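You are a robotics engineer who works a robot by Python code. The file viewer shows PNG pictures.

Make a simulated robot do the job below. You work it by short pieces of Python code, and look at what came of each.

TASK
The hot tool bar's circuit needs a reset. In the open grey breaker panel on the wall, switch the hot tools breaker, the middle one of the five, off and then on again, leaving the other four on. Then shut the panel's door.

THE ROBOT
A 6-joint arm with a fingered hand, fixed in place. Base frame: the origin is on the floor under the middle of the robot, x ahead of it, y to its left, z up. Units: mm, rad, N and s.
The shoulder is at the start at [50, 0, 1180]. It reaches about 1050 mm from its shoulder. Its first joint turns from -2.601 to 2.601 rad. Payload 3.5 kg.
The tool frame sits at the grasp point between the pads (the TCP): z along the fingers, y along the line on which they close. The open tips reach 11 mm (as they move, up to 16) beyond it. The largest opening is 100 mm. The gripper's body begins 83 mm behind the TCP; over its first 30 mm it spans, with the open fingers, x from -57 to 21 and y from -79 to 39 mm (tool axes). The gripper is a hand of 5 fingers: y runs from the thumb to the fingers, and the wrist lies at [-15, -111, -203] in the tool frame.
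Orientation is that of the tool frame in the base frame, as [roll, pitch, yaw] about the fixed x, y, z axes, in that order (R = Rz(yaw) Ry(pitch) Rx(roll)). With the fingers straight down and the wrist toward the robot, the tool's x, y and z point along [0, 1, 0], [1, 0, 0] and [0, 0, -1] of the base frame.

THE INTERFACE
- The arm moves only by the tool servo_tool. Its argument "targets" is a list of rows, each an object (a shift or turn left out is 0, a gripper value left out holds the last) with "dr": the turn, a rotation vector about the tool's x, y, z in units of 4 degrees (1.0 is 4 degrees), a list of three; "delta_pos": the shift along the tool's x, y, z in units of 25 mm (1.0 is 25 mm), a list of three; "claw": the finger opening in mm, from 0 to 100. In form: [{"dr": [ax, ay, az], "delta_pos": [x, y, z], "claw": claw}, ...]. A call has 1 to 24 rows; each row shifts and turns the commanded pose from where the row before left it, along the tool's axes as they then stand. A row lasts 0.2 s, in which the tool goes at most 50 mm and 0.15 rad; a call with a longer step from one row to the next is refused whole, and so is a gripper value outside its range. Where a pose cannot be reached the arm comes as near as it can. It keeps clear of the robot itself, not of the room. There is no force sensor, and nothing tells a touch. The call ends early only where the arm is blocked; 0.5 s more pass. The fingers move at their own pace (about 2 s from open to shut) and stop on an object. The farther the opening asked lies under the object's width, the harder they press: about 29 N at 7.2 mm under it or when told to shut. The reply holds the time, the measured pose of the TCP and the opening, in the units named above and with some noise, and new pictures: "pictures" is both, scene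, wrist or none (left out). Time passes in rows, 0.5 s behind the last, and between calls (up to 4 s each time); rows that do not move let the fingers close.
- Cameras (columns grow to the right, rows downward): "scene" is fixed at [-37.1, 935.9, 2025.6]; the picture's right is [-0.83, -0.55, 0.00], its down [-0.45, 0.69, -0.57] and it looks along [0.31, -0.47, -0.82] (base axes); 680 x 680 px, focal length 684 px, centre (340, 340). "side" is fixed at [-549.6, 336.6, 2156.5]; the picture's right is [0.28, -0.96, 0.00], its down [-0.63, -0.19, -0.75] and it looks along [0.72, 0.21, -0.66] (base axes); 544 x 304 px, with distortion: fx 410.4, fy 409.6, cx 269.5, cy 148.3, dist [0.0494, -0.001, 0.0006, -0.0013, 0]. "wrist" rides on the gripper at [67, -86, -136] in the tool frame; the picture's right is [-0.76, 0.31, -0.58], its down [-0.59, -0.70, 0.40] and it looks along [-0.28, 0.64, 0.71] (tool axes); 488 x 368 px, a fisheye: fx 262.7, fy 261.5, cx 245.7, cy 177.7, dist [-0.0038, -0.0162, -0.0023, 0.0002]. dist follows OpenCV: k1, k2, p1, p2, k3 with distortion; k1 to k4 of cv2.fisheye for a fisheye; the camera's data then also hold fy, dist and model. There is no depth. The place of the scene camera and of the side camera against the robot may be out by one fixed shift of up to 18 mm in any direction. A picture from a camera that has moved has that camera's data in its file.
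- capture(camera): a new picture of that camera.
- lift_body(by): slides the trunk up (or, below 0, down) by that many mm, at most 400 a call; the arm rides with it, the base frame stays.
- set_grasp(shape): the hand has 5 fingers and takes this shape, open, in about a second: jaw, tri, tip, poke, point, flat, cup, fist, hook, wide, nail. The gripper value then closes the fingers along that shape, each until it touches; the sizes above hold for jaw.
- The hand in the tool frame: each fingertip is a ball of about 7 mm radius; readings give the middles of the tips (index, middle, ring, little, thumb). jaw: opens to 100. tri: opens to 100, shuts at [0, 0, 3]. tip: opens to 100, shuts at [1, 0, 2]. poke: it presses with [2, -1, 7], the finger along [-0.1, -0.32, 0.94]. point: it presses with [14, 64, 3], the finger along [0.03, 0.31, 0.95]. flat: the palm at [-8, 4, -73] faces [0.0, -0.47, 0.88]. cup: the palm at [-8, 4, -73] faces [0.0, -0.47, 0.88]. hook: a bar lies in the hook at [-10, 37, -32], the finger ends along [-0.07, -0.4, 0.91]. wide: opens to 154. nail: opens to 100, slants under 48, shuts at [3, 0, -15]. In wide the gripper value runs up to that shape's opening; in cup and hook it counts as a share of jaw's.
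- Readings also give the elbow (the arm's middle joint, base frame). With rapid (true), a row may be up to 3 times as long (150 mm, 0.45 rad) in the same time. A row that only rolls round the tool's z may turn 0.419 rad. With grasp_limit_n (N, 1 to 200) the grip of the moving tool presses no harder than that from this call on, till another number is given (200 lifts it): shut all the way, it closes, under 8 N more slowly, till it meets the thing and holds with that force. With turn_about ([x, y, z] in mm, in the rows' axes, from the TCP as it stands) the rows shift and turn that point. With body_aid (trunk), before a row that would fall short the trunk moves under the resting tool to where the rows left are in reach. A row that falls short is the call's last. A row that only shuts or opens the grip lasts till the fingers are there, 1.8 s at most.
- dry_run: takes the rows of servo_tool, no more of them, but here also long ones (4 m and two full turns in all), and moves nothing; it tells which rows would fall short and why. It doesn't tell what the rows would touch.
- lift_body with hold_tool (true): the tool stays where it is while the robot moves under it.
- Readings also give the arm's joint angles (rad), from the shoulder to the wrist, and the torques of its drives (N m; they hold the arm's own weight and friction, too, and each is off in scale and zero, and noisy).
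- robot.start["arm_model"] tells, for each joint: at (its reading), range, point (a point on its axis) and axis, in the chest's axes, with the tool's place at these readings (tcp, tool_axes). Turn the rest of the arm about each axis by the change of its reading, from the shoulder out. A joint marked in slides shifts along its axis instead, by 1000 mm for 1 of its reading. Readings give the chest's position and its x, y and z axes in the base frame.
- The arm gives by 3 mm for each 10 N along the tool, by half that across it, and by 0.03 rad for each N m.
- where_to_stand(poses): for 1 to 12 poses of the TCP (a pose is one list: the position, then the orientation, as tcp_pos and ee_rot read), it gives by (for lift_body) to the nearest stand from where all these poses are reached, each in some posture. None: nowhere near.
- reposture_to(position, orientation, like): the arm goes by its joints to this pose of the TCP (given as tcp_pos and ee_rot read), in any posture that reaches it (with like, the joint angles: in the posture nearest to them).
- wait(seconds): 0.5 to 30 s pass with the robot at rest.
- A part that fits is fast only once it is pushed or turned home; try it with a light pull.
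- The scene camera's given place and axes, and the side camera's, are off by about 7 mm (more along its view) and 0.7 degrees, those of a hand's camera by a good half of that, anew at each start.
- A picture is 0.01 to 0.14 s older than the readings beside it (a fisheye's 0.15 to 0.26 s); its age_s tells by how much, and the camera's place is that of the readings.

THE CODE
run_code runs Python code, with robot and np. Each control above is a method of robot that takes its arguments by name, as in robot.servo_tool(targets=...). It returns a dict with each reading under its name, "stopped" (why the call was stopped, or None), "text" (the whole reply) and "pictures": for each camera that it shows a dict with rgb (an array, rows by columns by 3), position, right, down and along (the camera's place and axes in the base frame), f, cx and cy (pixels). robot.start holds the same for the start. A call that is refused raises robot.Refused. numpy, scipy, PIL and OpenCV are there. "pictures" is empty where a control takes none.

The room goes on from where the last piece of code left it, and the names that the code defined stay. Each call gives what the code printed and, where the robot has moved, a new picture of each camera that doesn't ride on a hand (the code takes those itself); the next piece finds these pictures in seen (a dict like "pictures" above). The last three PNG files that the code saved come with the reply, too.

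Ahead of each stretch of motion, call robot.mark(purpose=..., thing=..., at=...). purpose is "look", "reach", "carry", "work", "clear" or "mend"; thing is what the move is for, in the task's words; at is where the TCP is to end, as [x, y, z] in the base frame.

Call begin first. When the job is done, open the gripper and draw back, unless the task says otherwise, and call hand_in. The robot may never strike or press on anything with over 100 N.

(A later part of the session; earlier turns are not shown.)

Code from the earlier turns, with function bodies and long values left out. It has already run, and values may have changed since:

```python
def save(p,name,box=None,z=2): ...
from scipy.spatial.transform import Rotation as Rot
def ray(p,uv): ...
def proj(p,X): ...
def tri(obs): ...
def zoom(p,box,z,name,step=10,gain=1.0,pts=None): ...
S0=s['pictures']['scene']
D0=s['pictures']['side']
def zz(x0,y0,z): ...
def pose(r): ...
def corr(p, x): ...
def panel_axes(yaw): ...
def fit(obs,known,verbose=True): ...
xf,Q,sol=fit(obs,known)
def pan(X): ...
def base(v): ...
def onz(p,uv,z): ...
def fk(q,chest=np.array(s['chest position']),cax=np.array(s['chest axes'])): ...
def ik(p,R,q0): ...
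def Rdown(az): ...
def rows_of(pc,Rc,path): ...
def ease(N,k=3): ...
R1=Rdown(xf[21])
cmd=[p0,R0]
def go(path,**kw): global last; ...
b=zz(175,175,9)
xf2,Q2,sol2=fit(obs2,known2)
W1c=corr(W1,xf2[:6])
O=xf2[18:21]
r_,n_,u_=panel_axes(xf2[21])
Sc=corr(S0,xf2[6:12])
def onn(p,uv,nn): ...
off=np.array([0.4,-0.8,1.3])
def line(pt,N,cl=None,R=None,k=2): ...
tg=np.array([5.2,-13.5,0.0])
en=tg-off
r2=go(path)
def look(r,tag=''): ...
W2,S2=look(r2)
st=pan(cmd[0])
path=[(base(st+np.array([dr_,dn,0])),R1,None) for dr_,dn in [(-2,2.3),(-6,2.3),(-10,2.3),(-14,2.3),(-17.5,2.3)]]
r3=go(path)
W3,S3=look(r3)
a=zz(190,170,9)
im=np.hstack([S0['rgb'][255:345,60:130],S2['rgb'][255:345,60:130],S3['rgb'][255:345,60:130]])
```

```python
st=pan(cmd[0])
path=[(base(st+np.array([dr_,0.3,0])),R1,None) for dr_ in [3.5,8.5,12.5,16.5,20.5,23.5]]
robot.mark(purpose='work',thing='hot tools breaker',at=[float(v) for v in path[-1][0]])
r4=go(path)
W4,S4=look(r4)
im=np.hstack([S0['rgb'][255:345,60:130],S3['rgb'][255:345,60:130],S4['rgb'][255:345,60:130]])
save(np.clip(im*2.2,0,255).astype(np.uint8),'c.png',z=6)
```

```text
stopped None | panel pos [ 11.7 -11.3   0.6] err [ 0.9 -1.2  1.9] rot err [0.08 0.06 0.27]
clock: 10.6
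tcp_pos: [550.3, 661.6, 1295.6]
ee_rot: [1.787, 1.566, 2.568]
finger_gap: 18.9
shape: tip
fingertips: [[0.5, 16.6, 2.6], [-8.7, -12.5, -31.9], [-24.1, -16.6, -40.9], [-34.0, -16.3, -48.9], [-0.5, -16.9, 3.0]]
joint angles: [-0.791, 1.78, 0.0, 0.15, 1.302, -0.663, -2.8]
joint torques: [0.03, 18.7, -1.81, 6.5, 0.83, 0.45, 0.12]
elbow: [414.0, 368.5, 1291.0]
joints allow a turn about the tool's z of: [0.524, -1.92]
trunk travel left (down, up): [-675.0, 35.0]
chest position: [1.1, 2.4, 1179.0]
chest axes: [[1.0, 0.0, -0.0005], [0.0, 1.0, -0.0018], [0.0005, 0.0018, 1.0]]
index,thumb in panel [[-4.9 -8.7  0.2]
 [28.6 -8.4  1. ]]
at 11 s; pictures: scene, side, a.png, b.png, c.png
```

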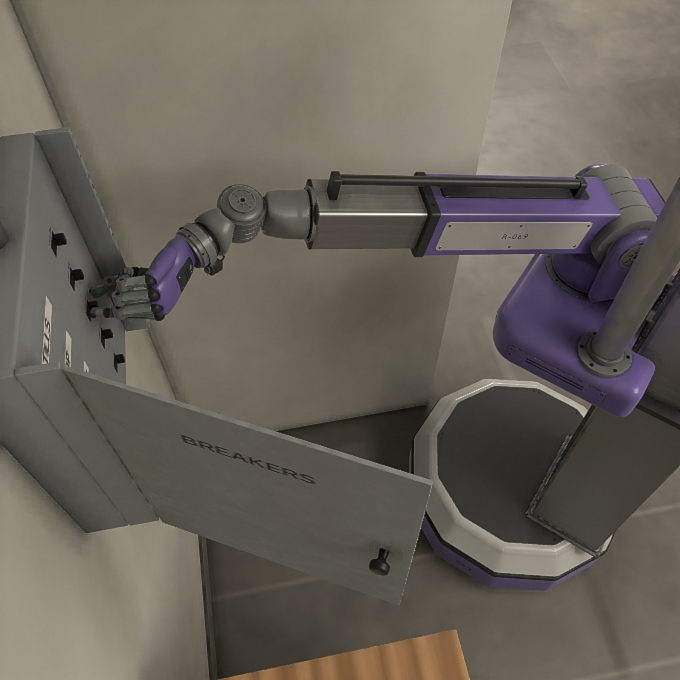

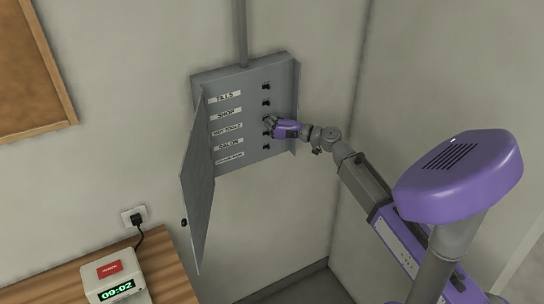

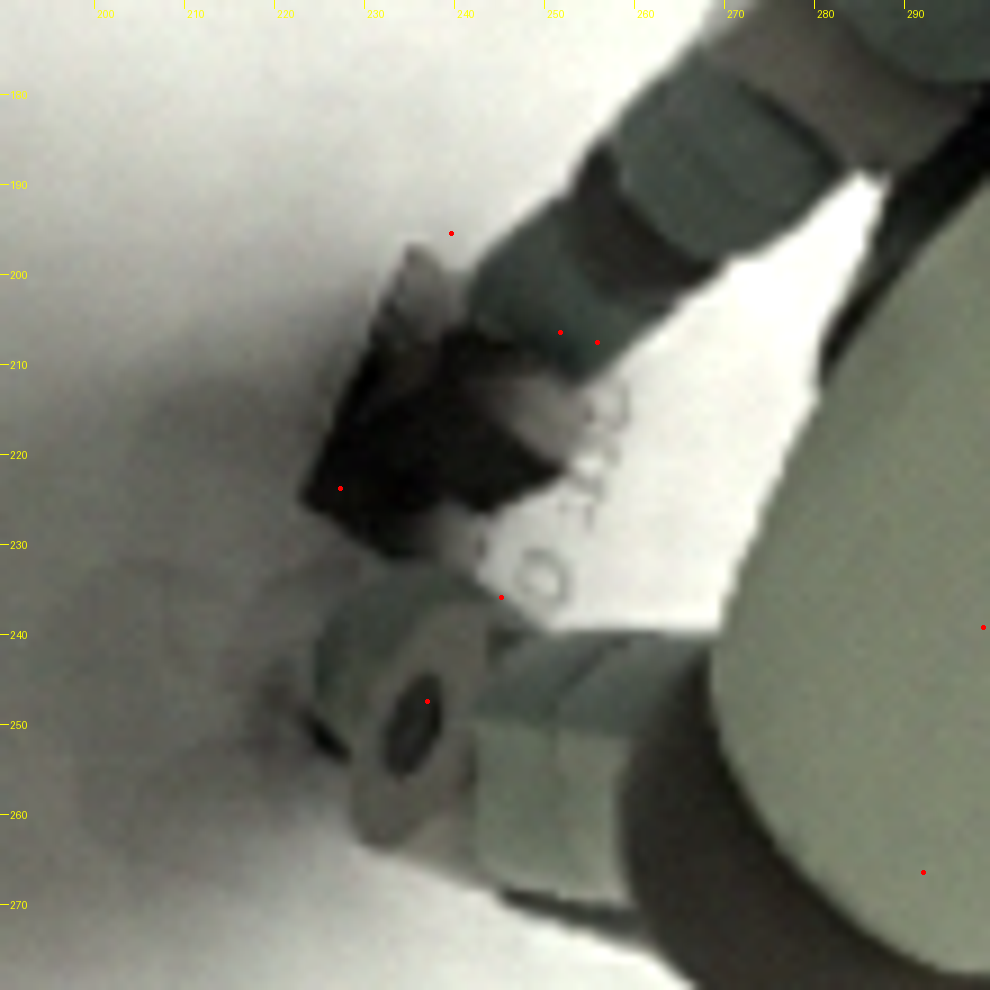

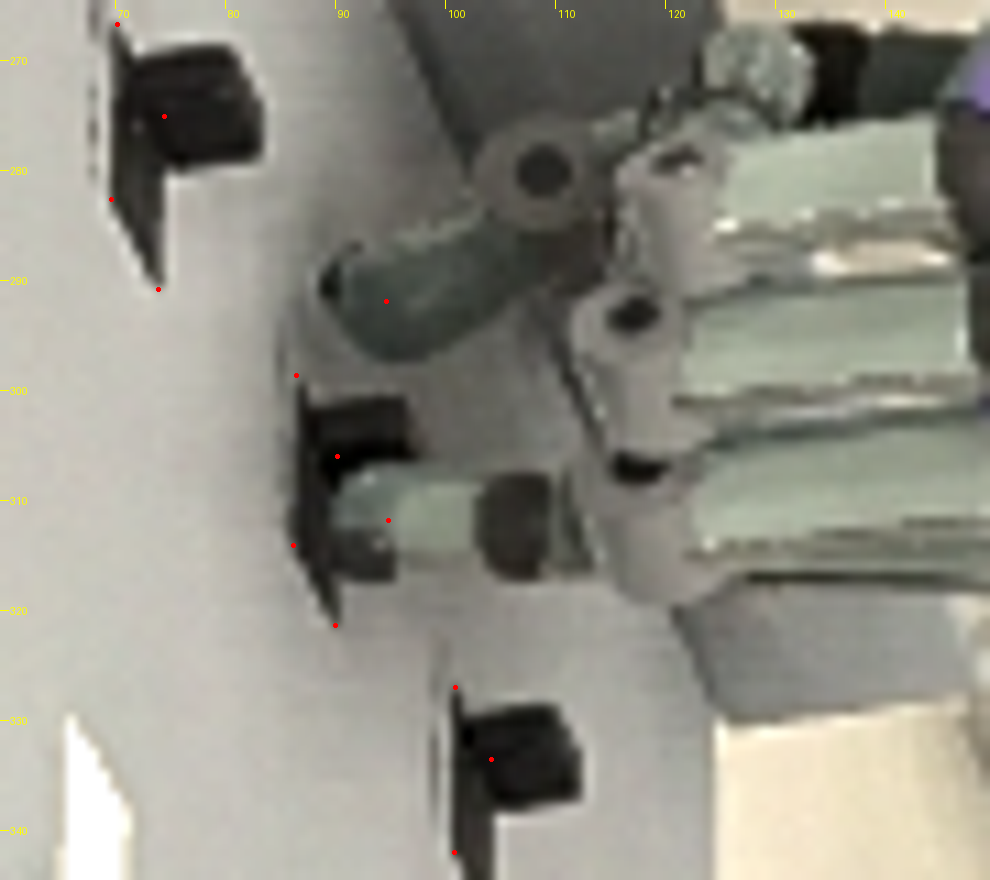

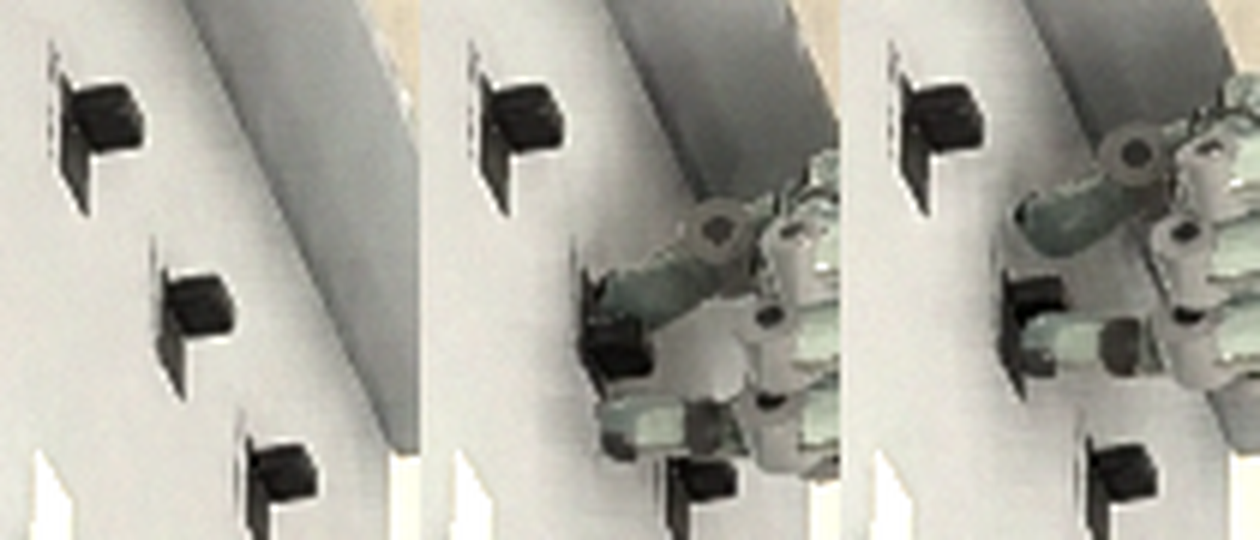

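```python
from scipy.interpolate import CubicSpline, PchipInterpolator
H=Q2['doorTopHinge'].copy();E=Q2['doorTopFree'].copy()
Ld=np.linalg.norm((E-H)[:2]);azr=np.arctan2(r_[1],r_[0]);th0=(azr-np.arctan2(*(E-H)[[1,0]]))%(2*np.pi)
print('door',Ld,np.degrees(th0))
def dax(th):
    a_=azr-th;return np.array([np.cos(a_),np.sin(a_),0]),np.array([np.sin(a_),-np.cos(a_),0])
F=np.array([-10.8,57.7,4.6]);ZT=1405.
def tcp_for(th,a_,b_,psi):
    d,m=dax(th);R=Rdown(np.radians(psi));p=H+d*a_+m*b_-R@F;p[2]=ZT;return p,R
pE,RE=tcp_for(th0,378,-35,-10)
print(pE)
st=cmd[0].copy();sp=pan(st)
wp=np.array([st,base(sp+[-4,-25,0]),base(sp+[-15,-75,6]),[400,598,1345],[250,620,1390],[110,618,ZT],pE])
ps=np.array([45,45,42,26,8,-5,-10.])+np.array([1,1,0,0,0,0,0])*(np.degrees(xf[21])-45)
sd=np.r_[0,np.cumsum(np.linalg.norm(np.diff(wp,axis=0),axis=1))]
cs=CubicSpline(sd,wp,bc_type='natural');cp=PchipInterpolator(sd,ps)
v=np.array([9,16,24,32]+[41]*10+[38,30,20,10.]);ss=np.cumsum(v)/v.sum()*sd[-1]
pathA=[(cs(x),Rdown(np.radians(float(cp(x)))),None if x<30 else 100) for x in ss]
hand=np.array([[x,y,z] for x in(-58,24) for y,z in[(67,11),(67,-60),(40,-127),(-68,11),(-79,-127)]]+[[67,-86,-136],[-15,-111,-203]],float)
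def ddist(X,th):
    d,m=dax(th);a_=(X-H)@d;b_=(X-H)@m;return np.hypot(a_-np.clip(a_,0,Ld),b_)
q=r4['joint angles']
for p,R,cl in pathA:
    q=ik(p,R,q);B=p+hand@R.T
    print(q.round(2),p.round(),pan(p).round(),'max n',pan(B)[:,1].max().round(),'door',ddist(B,th0).min().round())
print(robot.dry_run(targets=rows_of(cmd[0],cmd[1],pathA))['text'])
psf=PchipInterpolator([0,20,45,70,95,125],[25,10,-8,-14,-12,-10])
for th in [119,110,100,90,80,70,60,50,40,30,20,10,0]:
    p,R=tcp_for(np.radians(th),303,10,float(psf(th)));q=ik(p,R,q);print(th,q.round(2),p.round())
zoom(S4,(350,455,450,615),7,'a.png',gain=1.6,pts=proj(Sc,[E,Q2['doorBotFree'],Q2['knob']]))
zoom(S4,(0,345,110,425),9,'b.png',gain=1.6,pts=proj(Sc,[H,Q2['boxTopLeftFront']]))
```

```text
door 342.6065194247919 119.69007519900384
[ -11.15150906  621.25043416 1405.        ]
[-0.8   1.78  0.    0.14  1.29 -0.66 -2.8 ] [ 543.  658. 1294.] [  9. -19.  -1.] max n -8.0 door 175.0
[-0.8   1.79  0.    0.13  1.29 -0.66 -2.79] [ 530.  648. 1294.] [  7. -35.  -1.] max n -24.0 door 170.0
[-0.81  1.8   0.    0.1   1.25 -0.64 -2.75] [ 510.  634. 1295.] [  2. -59.   0.] max n -47.0 door 165.0
[-0.85  1.82  0.    0.07  1.16 -0.58 -2.67] [ 482.  618. 1301.] [ -6. -90.   6.] max n -75.0 door 161.0
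[-0.93  1.87  0.    0.04  0.86 -0.44 -2.38] [ 447.  605. 1318.] [ -21. -125.   23.] max n -103.0 door 156.0
[-1.05  1.93  0.    0.02  0.23 -0.37 -1.78] [ 411.  598. 1339.] [ -42. -155.   44.] max n -124.0 door 151.0
[-1.17  1.97  0.    0.01 -0.35 -0.42 -1.25] [ 373.  599. 1358.] [ -69. -181.   62.] max n -145.0 door 140.0
[-1.3   2.    0.    0.02 -0.72 -0.55 -0.92] [ 334.  606. 1371.] [-101. -204.   76.] max n -163.0 door 124.0
[-1.42  2.01  0.    0.03 -0.97 -0.69 -0.73] [ 294.  613. 1382.] [-135. -227.   87.] max n -181.0 door 104.0
[-1.53  2.01  0.    0.05 -1.14 -0.84 -0.61] [ 254.  620. 1389.] [-168. -251.   94.] max n -202.0 door 83.0
[-1.64  2.01  0.    0.07 -1.26 -0.99 -0.53] [ 213.  622. 1396.] [-199. -278.  101.] max n -226.0 door 66.0
[-1.73  2.    0.    0.09 -1.36 -1.14 -0.48] [ 171.  621. 1401.] [-227. -308.  106.] max n -253.0 door 53.0
[-1.82  1.99  0.    0.11 -1.43 -1.27 -0.44] [ 130.  619. 1404.] [-255. -339.  109.] max n -282.0 door 42.0
[-1.89  1.98  0.    0.13 -1.48 -1.37 -0.42] [  88.  618. 1406.] [-284. -369.  111.] max n -310.0 door 30.0
[-1.96  1.97  0.    0.15 -1.52 -1.46 -0.4 ] [  50.  618. 1406.] [-311. -396.  111.] max n -336.0 door 39.0
[-2.    1.95  0.    0.16 -1.55 -1.52 -0.38] [  19.  620. 1406.] [-334. -417.  111.] max n -356.0 door 38.0
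[-2.03  1.95  0.    0.17 -1.57 -1.56 -0.38] [  -1.  621. 1405.] [-349. -430.  110.] max n -369.0 door 36.0
[-2.05  1.94  0.    0.18 -1.57 -1.57 -0.37] [ -11.  621. 1405.] [-356. -437.  110.] max n -376.0 door 39.0
every row is in reach
fingertips at the last pose, as now bent (base frame): [[-6.0, 636.0, 1407.0], [-45.0, 615.0, 1416.0], [-55.0, 611.0, 1431.0], [-63.0, 614.0, 1441.0], [-12.0, 603.0, 1407.0]]
119 [-1.92  1.93  0.    0.21 -1.53 -1.46 -0.36] [  50.  681. 1405.]
110 [-1.92  1.95  0.    0.17 -1.53 -1.47 -0.38] [  64.  636. 1405.]
100 [-1.91  1.98  0.    0.12 -1.53 -1.47 -0.41] [  89.  590. 1405.]
90 [-1.88  2.01  0.    0.08 -1.52 -1.46 -0.45] [ 120.  548. 1405.]
80 [-1.82  2.05  0.    0.04 -1.5  -1.43 -0.48] [ 159.  513. 1405.]
70 [-1.74  2.08  0.    0.01 -1.45 -1.37 -0.52] [ 203.  485. 1405.]
60 [-1.62  2.11  0.   -0.01 -1.37 -1.25 -0.57] [ 253.  465. 1405.]
50 [-1.47  2.14  0.   -0.03 -1.24 -1.09 -0.65] [ 308.  454. 1405.]
40 [-1.3   2.14  0.   -0.04 -1.04 -0.91 -0.76] [ 365.  451. 1405.]
30 [-1.1   2.13  0.   -0.03 -0.69 -0.69 -1.  ] [ 425.  457. 1405.]
20 [-0.92  2.1   0.   -0.   -0.19 -0.53 -1.41] [ 483.  474. 1405.]
10 [-0.8   2.05  0.    0.04  0.33 -0.5  -1.86] [ 537.  500. 1405.]
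0 [-0.72  2.    0.    0.1   0.74 -0.55 -2.23] [ 586.  535. 1405.]
at 11 s; pictures: scene, side, a.png, b.png
```

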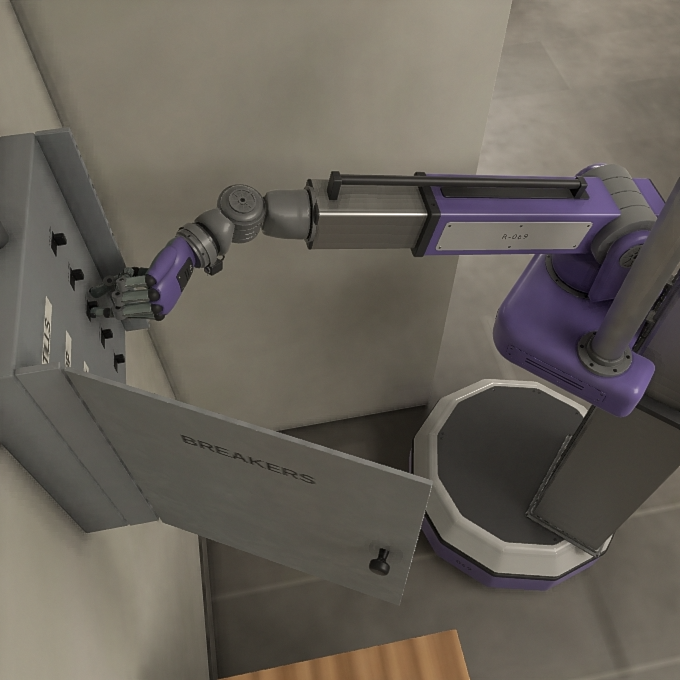

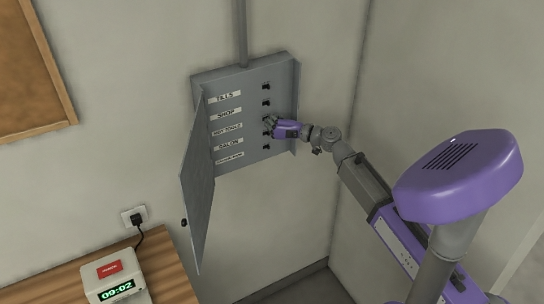

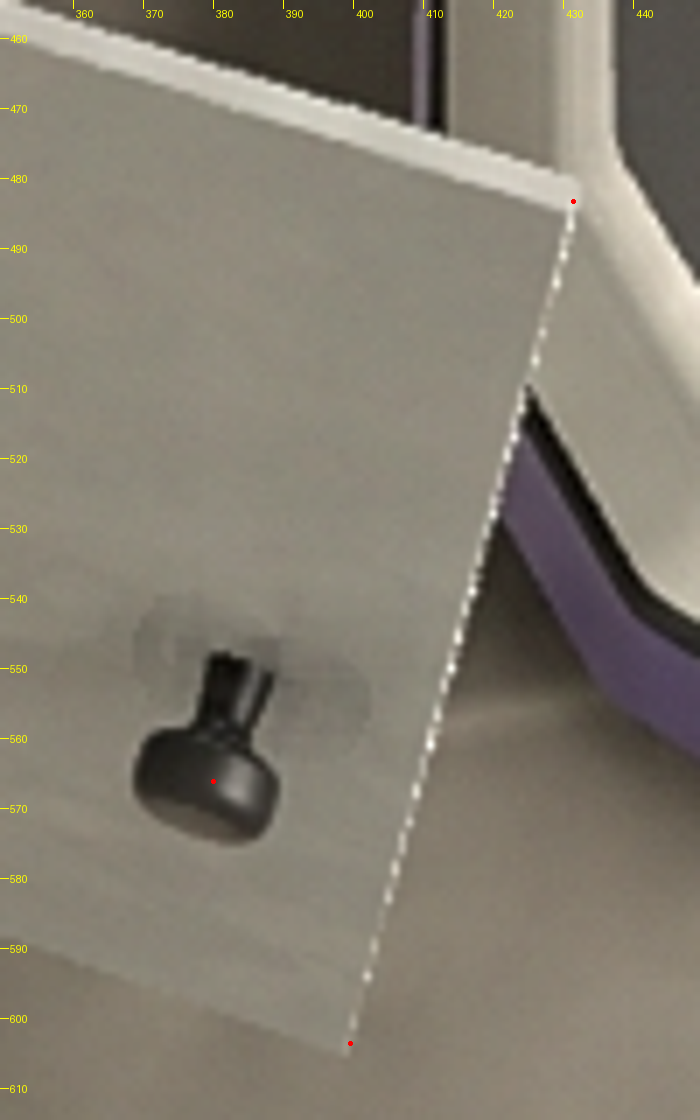

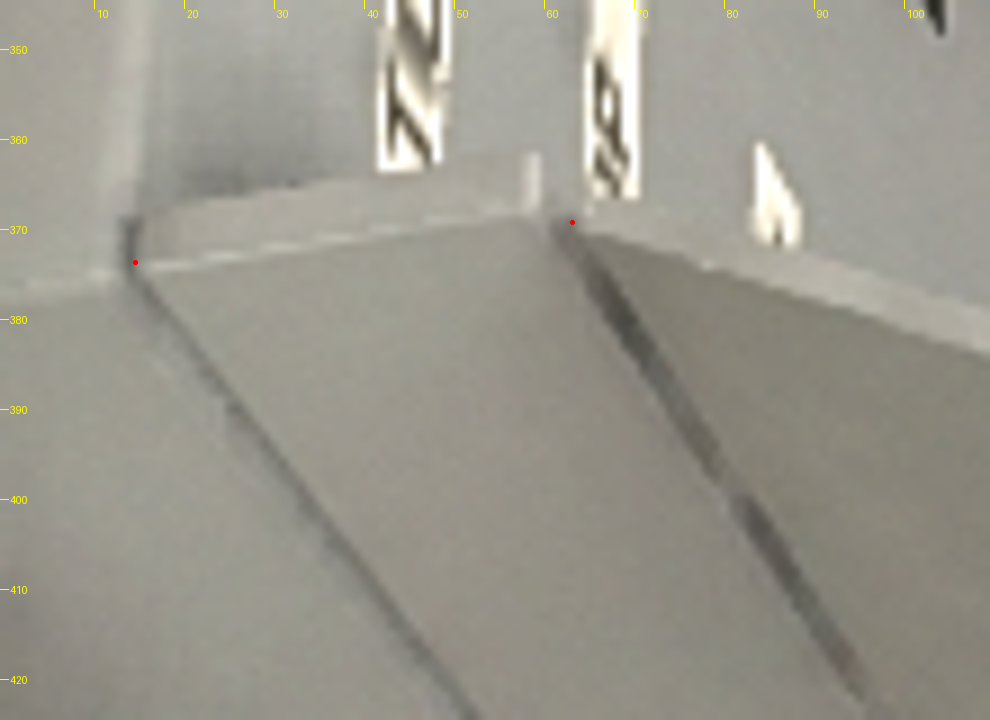

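```python
ZT=1420.
psf=PchipInterpolator([0,15,30,50,75,100,125],[14,-2,-16,-23,-21,-16,-12])
q=np.array([-1.92,1.93,0,.21,-1.53,-1.46,-.36]);ext=[]
for th in [119,110,100,90,80,70,60,50,40,30,20,10,0]:
    p,R=tcp_for(np.radians(th),305,9,float(psf(th)));q=ik(p,R,q);ext.append(q[3]);print(th,q.round(2),p.round())
pE,RE=tcp_for(th0,378,-35,-12)
wp=np.array([st,base(sp+[-4,-25,0]),base(sp+[-15,-75,6]),[400,600,1348],[250,620,1400],[110,616,ZT],pE])
ps=np.array([np.degrees(xf[21])]*2+[42,25,6,-7,-12.])
sd=np.r_[0,np.cumsum(np.linalg.norm(np.diff(wp,axis=0),axis=1))]
cs=CubicSpline(sd,wp,bc_type='natural');cp=PchipInterpolator(sd,ps)
ss=np.cumsum(v)/v.sum()*sd[-1]
pathA=[(cs(x),Rdown(np.radians(float(cp(x)))),None if x<30 else 100) for x in ss]
dm=min(ddist(p+hand@R.T,th0).min() for p,R,_ in pathA)
d=robot.dry_run(targets=rows_of(cmd[0],cmd[1],pathA))['text'];print(d,dm,min(ext))
if d.startswith('every row') and dm>25 and min(ext)>0.005:
    robot.mark(purpose='clear',thing='hot tools breaker',at=[float(v_) for v_ in pathA[2][0]])
    robot.mark(purpose='reach',thing="panel's door",at=[float(v_) for v_ in pE])
    r5=go(pathA)
    W5=robot.capture(camera='wrist')['pictures']['wrist'];S5=robot.capture(camera='scene')['pictures']['scene']
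    W5c=corr(W5,xf2[:6])
    zoom(W5,(0,0,488,368),2,'a.png',step=40,gain=1.5,pts=proj(W5c,[np.r_[E[:2],z] for z in np.linspace(1097,1495,9)]+[np.r_[H[:2],z] for z in np.linspace(1097,1495,9)]))
    im=np.hstack([S0['rgb'][220:380,40:135],S5['rgb'][220:380,40:135]])
    save(np.clip(im*2.2,0,255).astype(np.uint8),'c.png',z=6)
```

```text
119 [-1.92  1.94  0.    0.23 -1.55 -1.51 -0.37] [  46.  680. 1420.]
110 [-1.93  1.96  0.    0.19 -1.56 -1.53 -0.39] [  60.  635. 1420.]
100 [-1.92  1.99  0.    0.15 -1.56 -1.55 -0.42] [  83.  589. 1420.]
90 [-1.88  2.02  0.    0.11 -1.56 -1.56 -0.45] [ 114.  548. 1420.]
80 [-1.83  2.05  0.    0.08 -1.56 -1.54 -0.48] [ 152.  513. 1420.]
70 [-1.75  2.07  0.    0.05 -1.53 -1.49 -0.5 ] [ 196.  486. 1420.]
60 [-1.65  2.09  0.    0.03 -1.48 -1.42 -0.53] [ 245.  467. 1420.]
50 [-1.54  2.1   0.    0.02 -1.43 -1.33 -0.55] [ 296.  456. 1420.]
40 [-1.4   2.11  0.    0.02 -1.33 -1.19 -0.59] [ 351.  454. 1420.]
30 [-1.26  2.11  0.    0.02 -1.18 -1.   -0.65] [ 409.  459. 1420.]
20 [-1.09  2.1   0.    0.03 -0.91 -0.76 -0.82] [ 468.  474. 1420.]
10 [-0.93  2.07  0.    0.05 -0.46 -0.55 -1.17] [ 525.  498. 1420.]
0 [-0.81  2.03  0.    0.1   0.18 -0.47 -1.73] [ 577.  531. 1420.]
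every row is in reach
fingertips at the last pose, as now bent (base frame): [[-8.0, 636.0, 1422.0], [-48.0, 616.0, 1431.0], [-58.0, 613.0, 1446.0], [-66.0, 616.0, 1456.0], [-15.0, 604.0, 1422.0]] 30.842410513750426 0.018166445588844695
stopped None | panel pos [-359.6 -438.2  127.4] err [-1.4  0.   2.4] rot err [-0.2  -0.26 -0.1 ]
clock: 15.4
tcp_pos: [-14.1, 622.8, 1422.4]
ee_rot: [-0.378, 1.566, -0.584]
finger_gap: 99.2
shape: tip
fingertips: [[1.2, 54.8, 0.3], [-8.7, -12.5, -31.9], [-24.1, -16.6, -40.9], [-34.0, -16.3, -48.9], [-0.2, -58.3, 3.1]]
joint angles: [-2.046, 1.965, 0.0, 0.192, -1.587, -1.602, -0.398]
joint torques: [-0.03, 18.01, -1.8, 10.8, -1.1, 0.55, 0.15]
elbow: [-188.9, 467.2, 1399.2]
joints allow a turn about the tool's z of: [1.745, -0.524]
trunk travel left (down, up): [-675.0, 35.0]
chest position: [-0.6, 2.5, 1179.6]
chest axes: [[1.0, 0.0, 0.0011], [0.0, 1.0, -0.0021], [-0.0011, 0.0021, 1.0]]
at 15 s; pictures: scene, side, a.png, c.png
```

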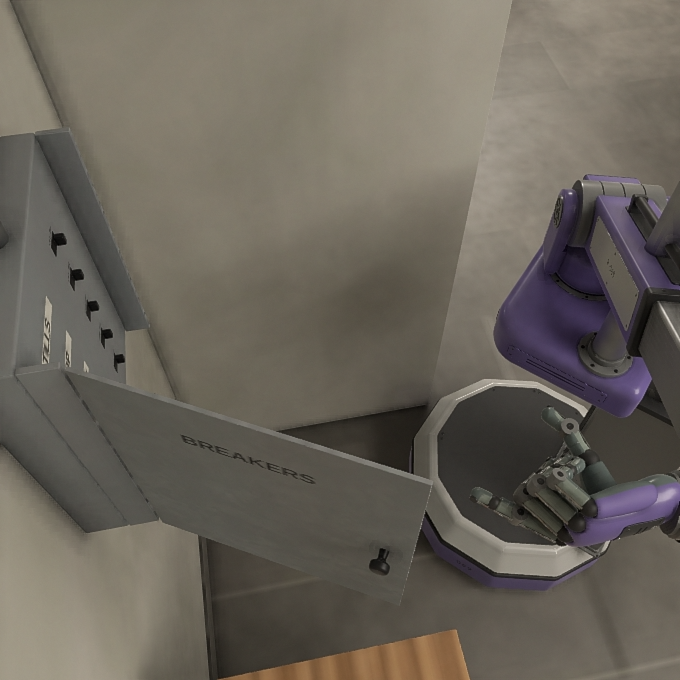

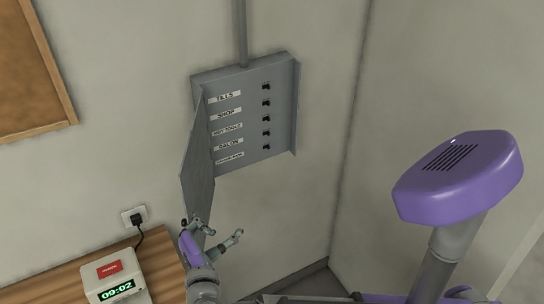

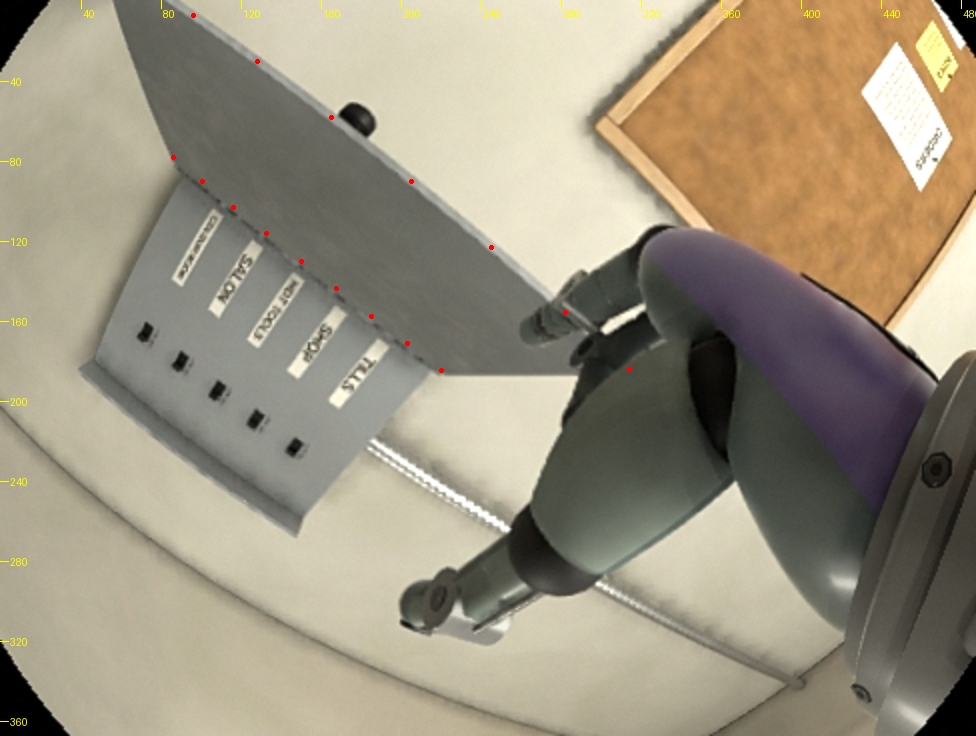

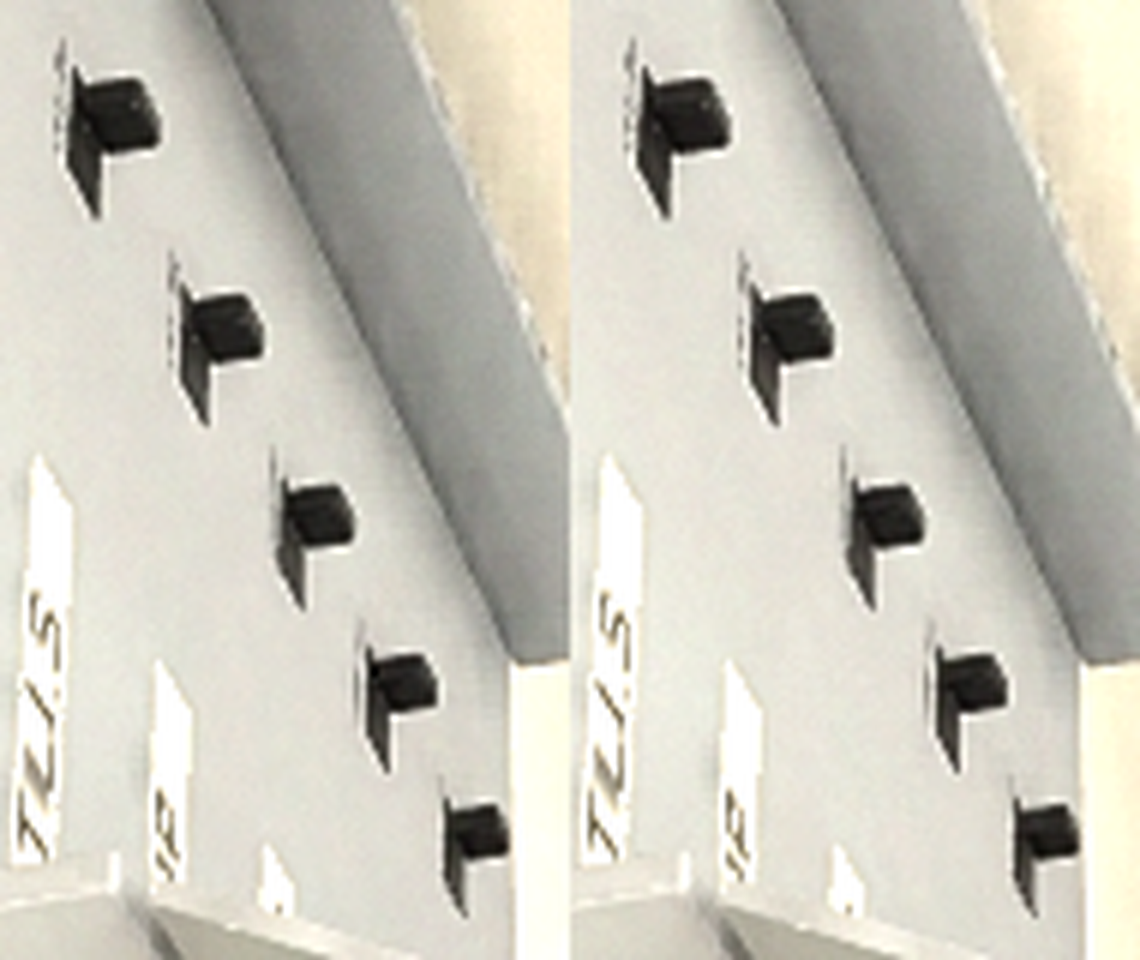

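```python
pathB=[tcp_for(th0,a_,b_,-12)+(None,) for a_,b_ in [(378,-24),(375,-3),(361,18),(337,25),(316,21),(306,15)]]
robot.mark(purpose='reach',thing="panel's door",at=[float(v_) for v_ in pathB[-1][0]])
g=robot.set_grasp(shape='jaw');print(g['fingertips'],g['finger_gap'],g['tcp_pos'])
r6=go(pathB)
pp,RR=pose(r6);tp=pp+np.array(r6['fingertips'])@RR.T;d,m=dax(th0)
print(np.c_[(tp-H)@d,(tp-H)@m,tp[:,2]].round(1))
S6=robot.capture(camera='scene')['pictures']['scene']
zoom(S6,(330,380,600,620),4,'a.png',step=20,gain=1.6,pts=proj(Sc,np.vstack([tp,E])))
```

```text
[[6.2, 56.0, -0.1], [-11.1, 50.5, 4.3], [-27.5, 52.7, 2.2], [-44.5, 46.3, -16.8], [-0.2, -58.3, 3.1]] 97.5 [-14.3, 622.8, 1422.3]
stopped None | panel pos [-366.6 -351.2  126.2] err [-0.6 -0.3  1.2] rot err [-0.08  0.01  0.22]
clock: 18.0
tcp_pos: [42.5, 689.2, 1421.2]
ee_rot: [1.6, 1.567, 1.392]
finger_gap: 99.8
shape: jaw
fingertips: [[6.2, 56.0, -0.1], [-10.9, 56.8, 3.5], [-27.6, 56.2, 0.2], [-43.5, 53.6, -21.3], [-0.2, -58.3, 3.1]]
joint angles: [-1.923, 1.943, 0.0, 0.229, -1.543, -1.492, -0.368]
joint torques: [0.55, 19.0, -1.9, 10.31, -1.14, 0.63, 0.13]
elbow: [-147.9, 533.5, 1403.4]
joints allow a turn about the tool's z of: [1.745, -0.524]
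trunk travel left (down, up): [-675.0, 35.0]
chest position: [-0.5, 2.7, 1179.6]
chest axes: [[1.0, 0.0, 0.0011], [0.0, 1.0, -0.0022], [-0.0011, 0.0022, 1.0]]
[[ 311.6   16.1 1415.2]
 [ 308.1   15.1 1432.3]
 [ 311.3   16.  1449. ]
 [ 331.7   23.5 1464.9]
 [ 361.   -87.1 1421.2]]
at 18 s; pictures: scene, side, a.png
```

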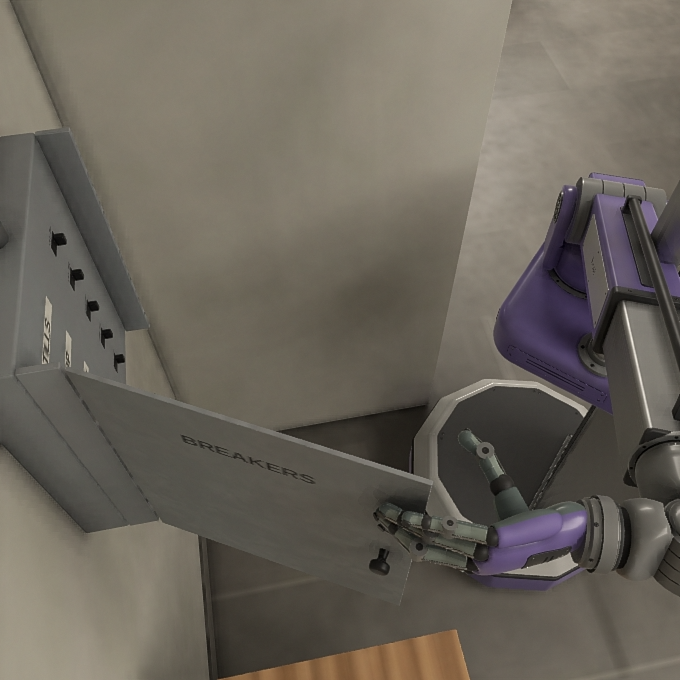

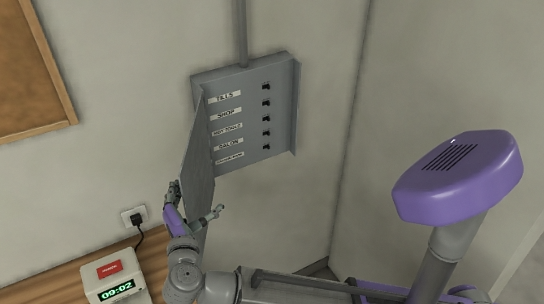

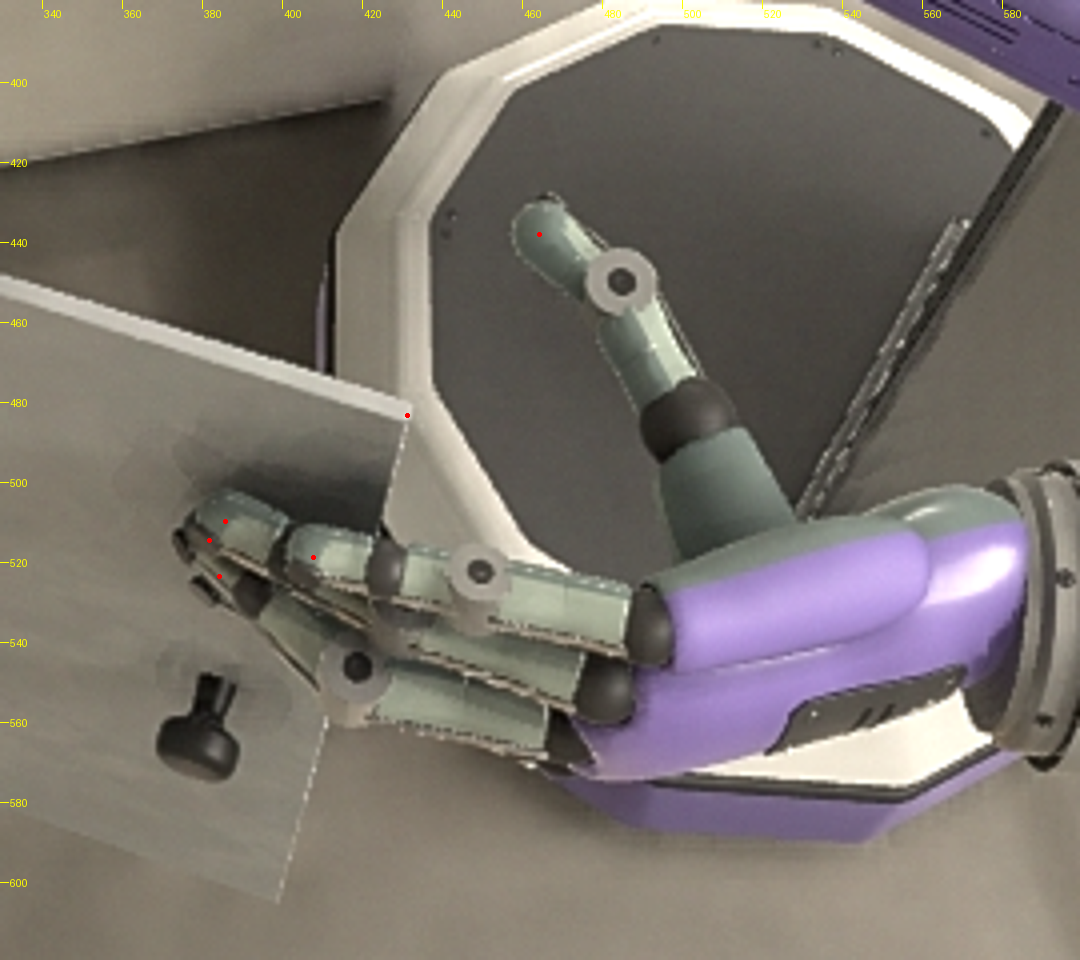

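```python
stp=np.array([1.5,3,4.5,5.5]+[6.3]*13+[5.8,5,4,2.8,1.6]);stp*=(np.degrees(th0)-4)/stp.sum()
ths=np.degrees(th0)-np.cumsum(stp)
pathC=[tcp_for(np.radians(t),303,9 if i else 14,float(psf(t)))+(None,) for i,t in enumerate(ths)]
d=robot.dry_run(targets=rows_of(cmd[0],cmd[1],pathC))['text'];print(d)
if d.startswith('every row'):
    robot.mark(purpose='work',thing="panel's door",at=[float(v_) for v_ in pathC[-1][0]])
    r7=go(pathC)
    pp,RR=pose(r7);tp=pp+np.array(r7['fingertips'])@RR.T;print(pan(tp).round(1))
    S7=robot.capture(camera='scene')['pictures']['scene'];W7=robot.capture(camera='wrist')['pictures']['wrist']
    zoom(S7,(0,100,220,300),5,'a.png',step=20,gain=1.6,pts=proj(Sc,np.vstack([tp,Q2['flTopOut']])))
    zoom(W7,(0,0,488,368),2,'b.png',step=40,gain=1.6)
```

```text
every row is in reach
fingertips at the last pose, as now bent (base frame): [[545.0, 572.0, 1416.0], [549.0, 574.0, 1433.0], [545.0, 573.0, 1450.0], [525.0, 567.0, 1466.0], [567.0, 460.0, 1422.0]]
stopped None | panel pos [ 116.3 -109.8  126.7] err [-0.7 -0.9  1.7] rot err [-0.03  0.21 -0.05]
clock: 23.6
tcp_pos: [554.5, 518.0, 1421.7]
ee_rot: [-2.925, 1.567, -2.758]
finger_gap: 99.8
shape: jaw
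fingertips: [[6.2, 56.0, -0.1], [-10.9, 56.8, 3.5], [-27.8, 56.8, 1.2], [-43.5, 53.6, -21.3], [-0.2, -58.3, 3.1]]
joint angles: [-0.855, 2.054, 0.0, 0.075, -0.096, -0.487, -1.484]
joint torques: [0.21, 15.95, -1.9, 13.39, 0.08, 1.27, 0.22]
elbow: [315.1, 306.3, 1389.0]
joints allow a turn about the tool's z of: [0.349, -2.443]
trunk travel left (down, up): [-675.0, 35.0]
chest position: [1.0, 2.0, 1179.8]
chest axes: [[1.0, 0.0, -0.0002], [0.0, 1.0, -0.0017], [0.0002, 0.0017, 1.0]]
[[  70.6  -77.5  120.4]
 [  72.   -74.   137.5]
 [  70.7  -75.9  154.4]
 [  60.3  -96.   170.2]
 [ 165.6 -141.1  126.9]]
at 24 s; pictures: scene, side, a.png, b.png
```

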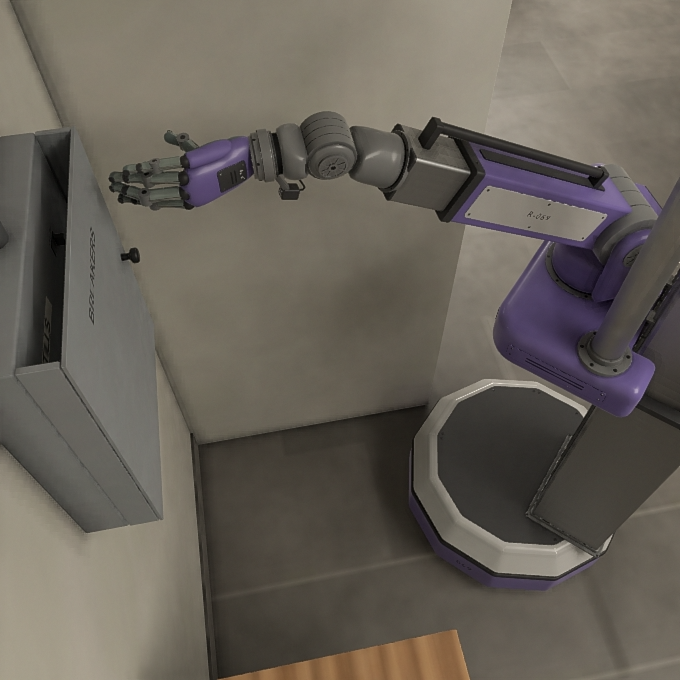

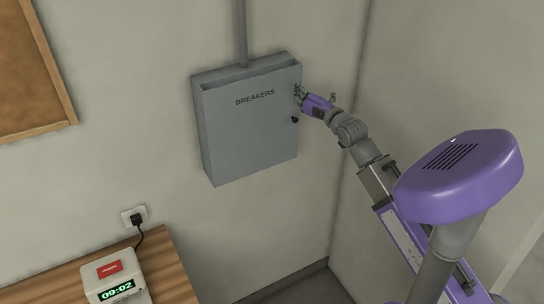

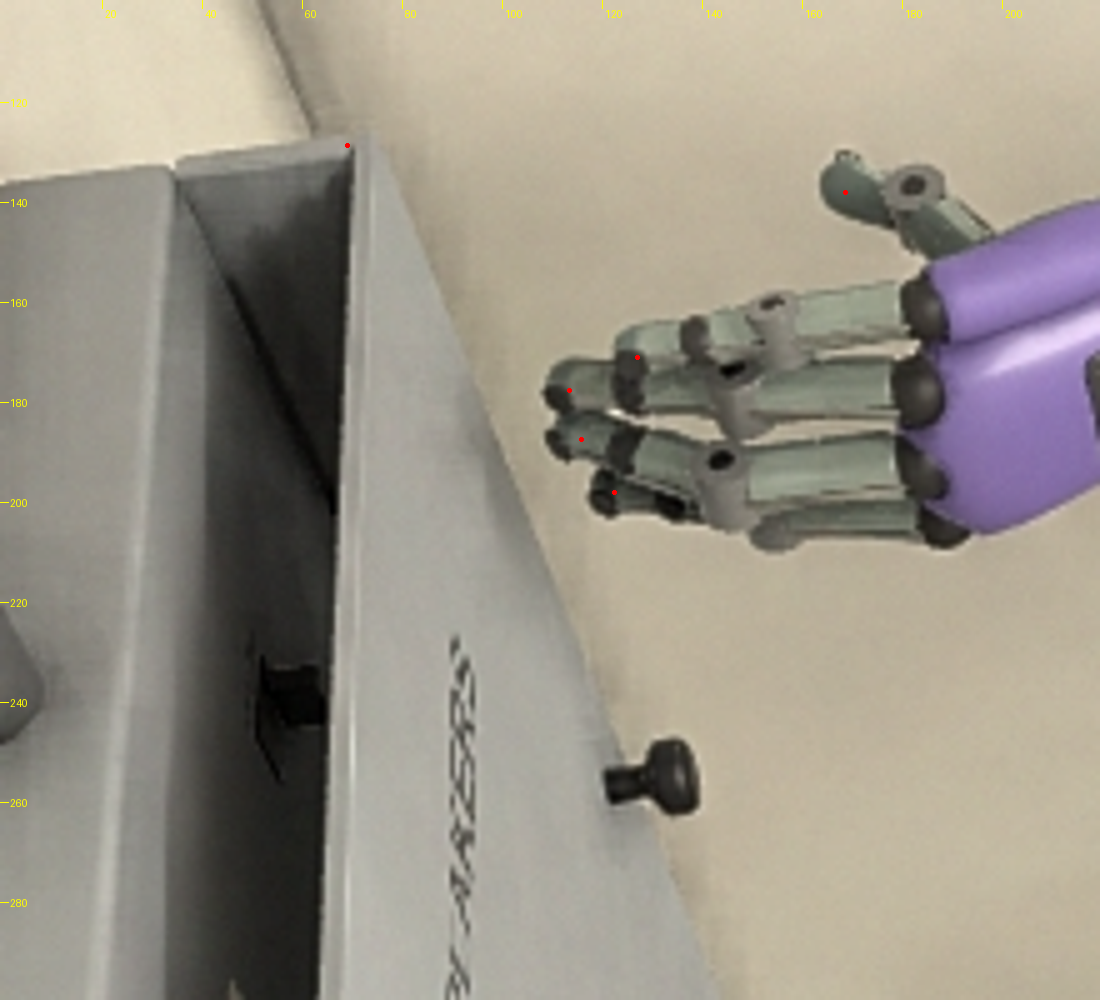

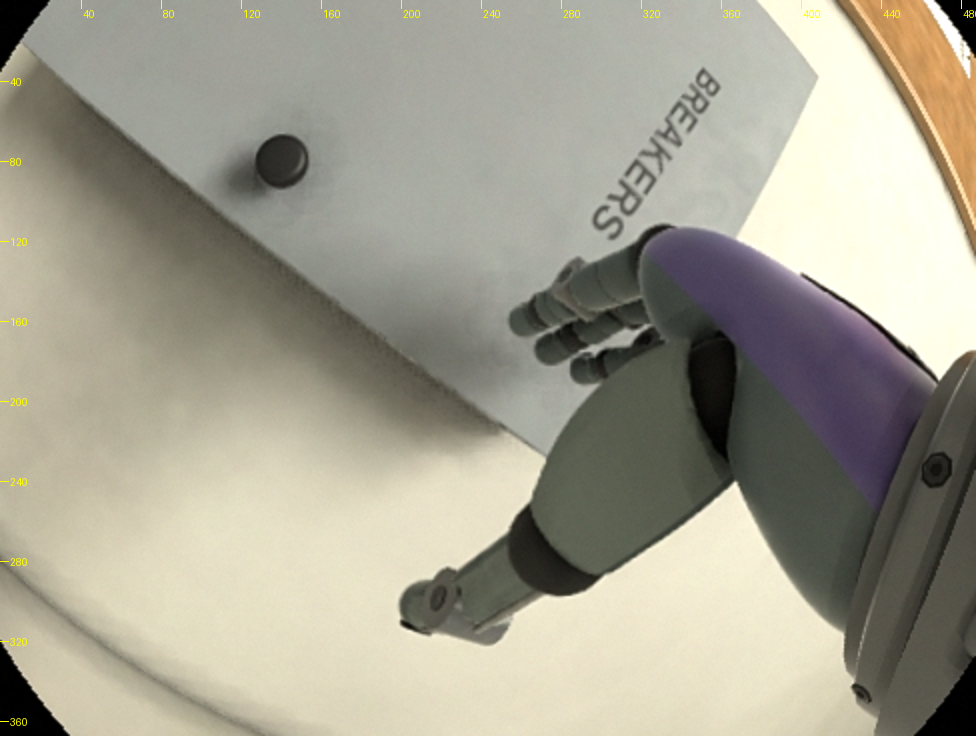

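```python
S8=robot.capture(camera='scene')['pictures']['scene'];D8=robot.capture(camera='side')['pictures']['side']
im=np.hstack([S0['rgb'][118:158,45:90],S8['rgb'][118:158,45:90]])
save(np.clip(im*1.9,0,255).astype(np.uint8),'a.png',z=12)
zoom(S8,(35,345,90,390),14,'b.png',gain=1.9)
zoom(D8,(180,40,330,200),6,'c.png',gain=1.6)
g_=S8['rgb'].astype(float).mean(2)
for v_ in [140,160,200,260,300,340]:
    row=g_[v_,50:85];dg=np.diff(row);i=np.argmax(dg);wv=np.clip(dg[max(i-1,0):i+2],0,None);u=50+i+.5+(wv@np.array([-1,0,1]))/wv.sum()
    print(v_,round(u,1),pan(onz(Sc,(u,v_),1495.5)).round(1))
```

```text
140 69.9 [ 90.8 -38.8 200.5]
160 69.1 [ 55.9 -38.9 200.5]
200 67.2 [ -9.1 -38.7 200.5]
260 64.8 [-96.  -38.9 200.5]
300 63.1 [-148.   -38.9  200.5]
340 61.5 [-195.8  -39.   200.5]
at 24 s; pictures: a.png, b.png, c.png
```

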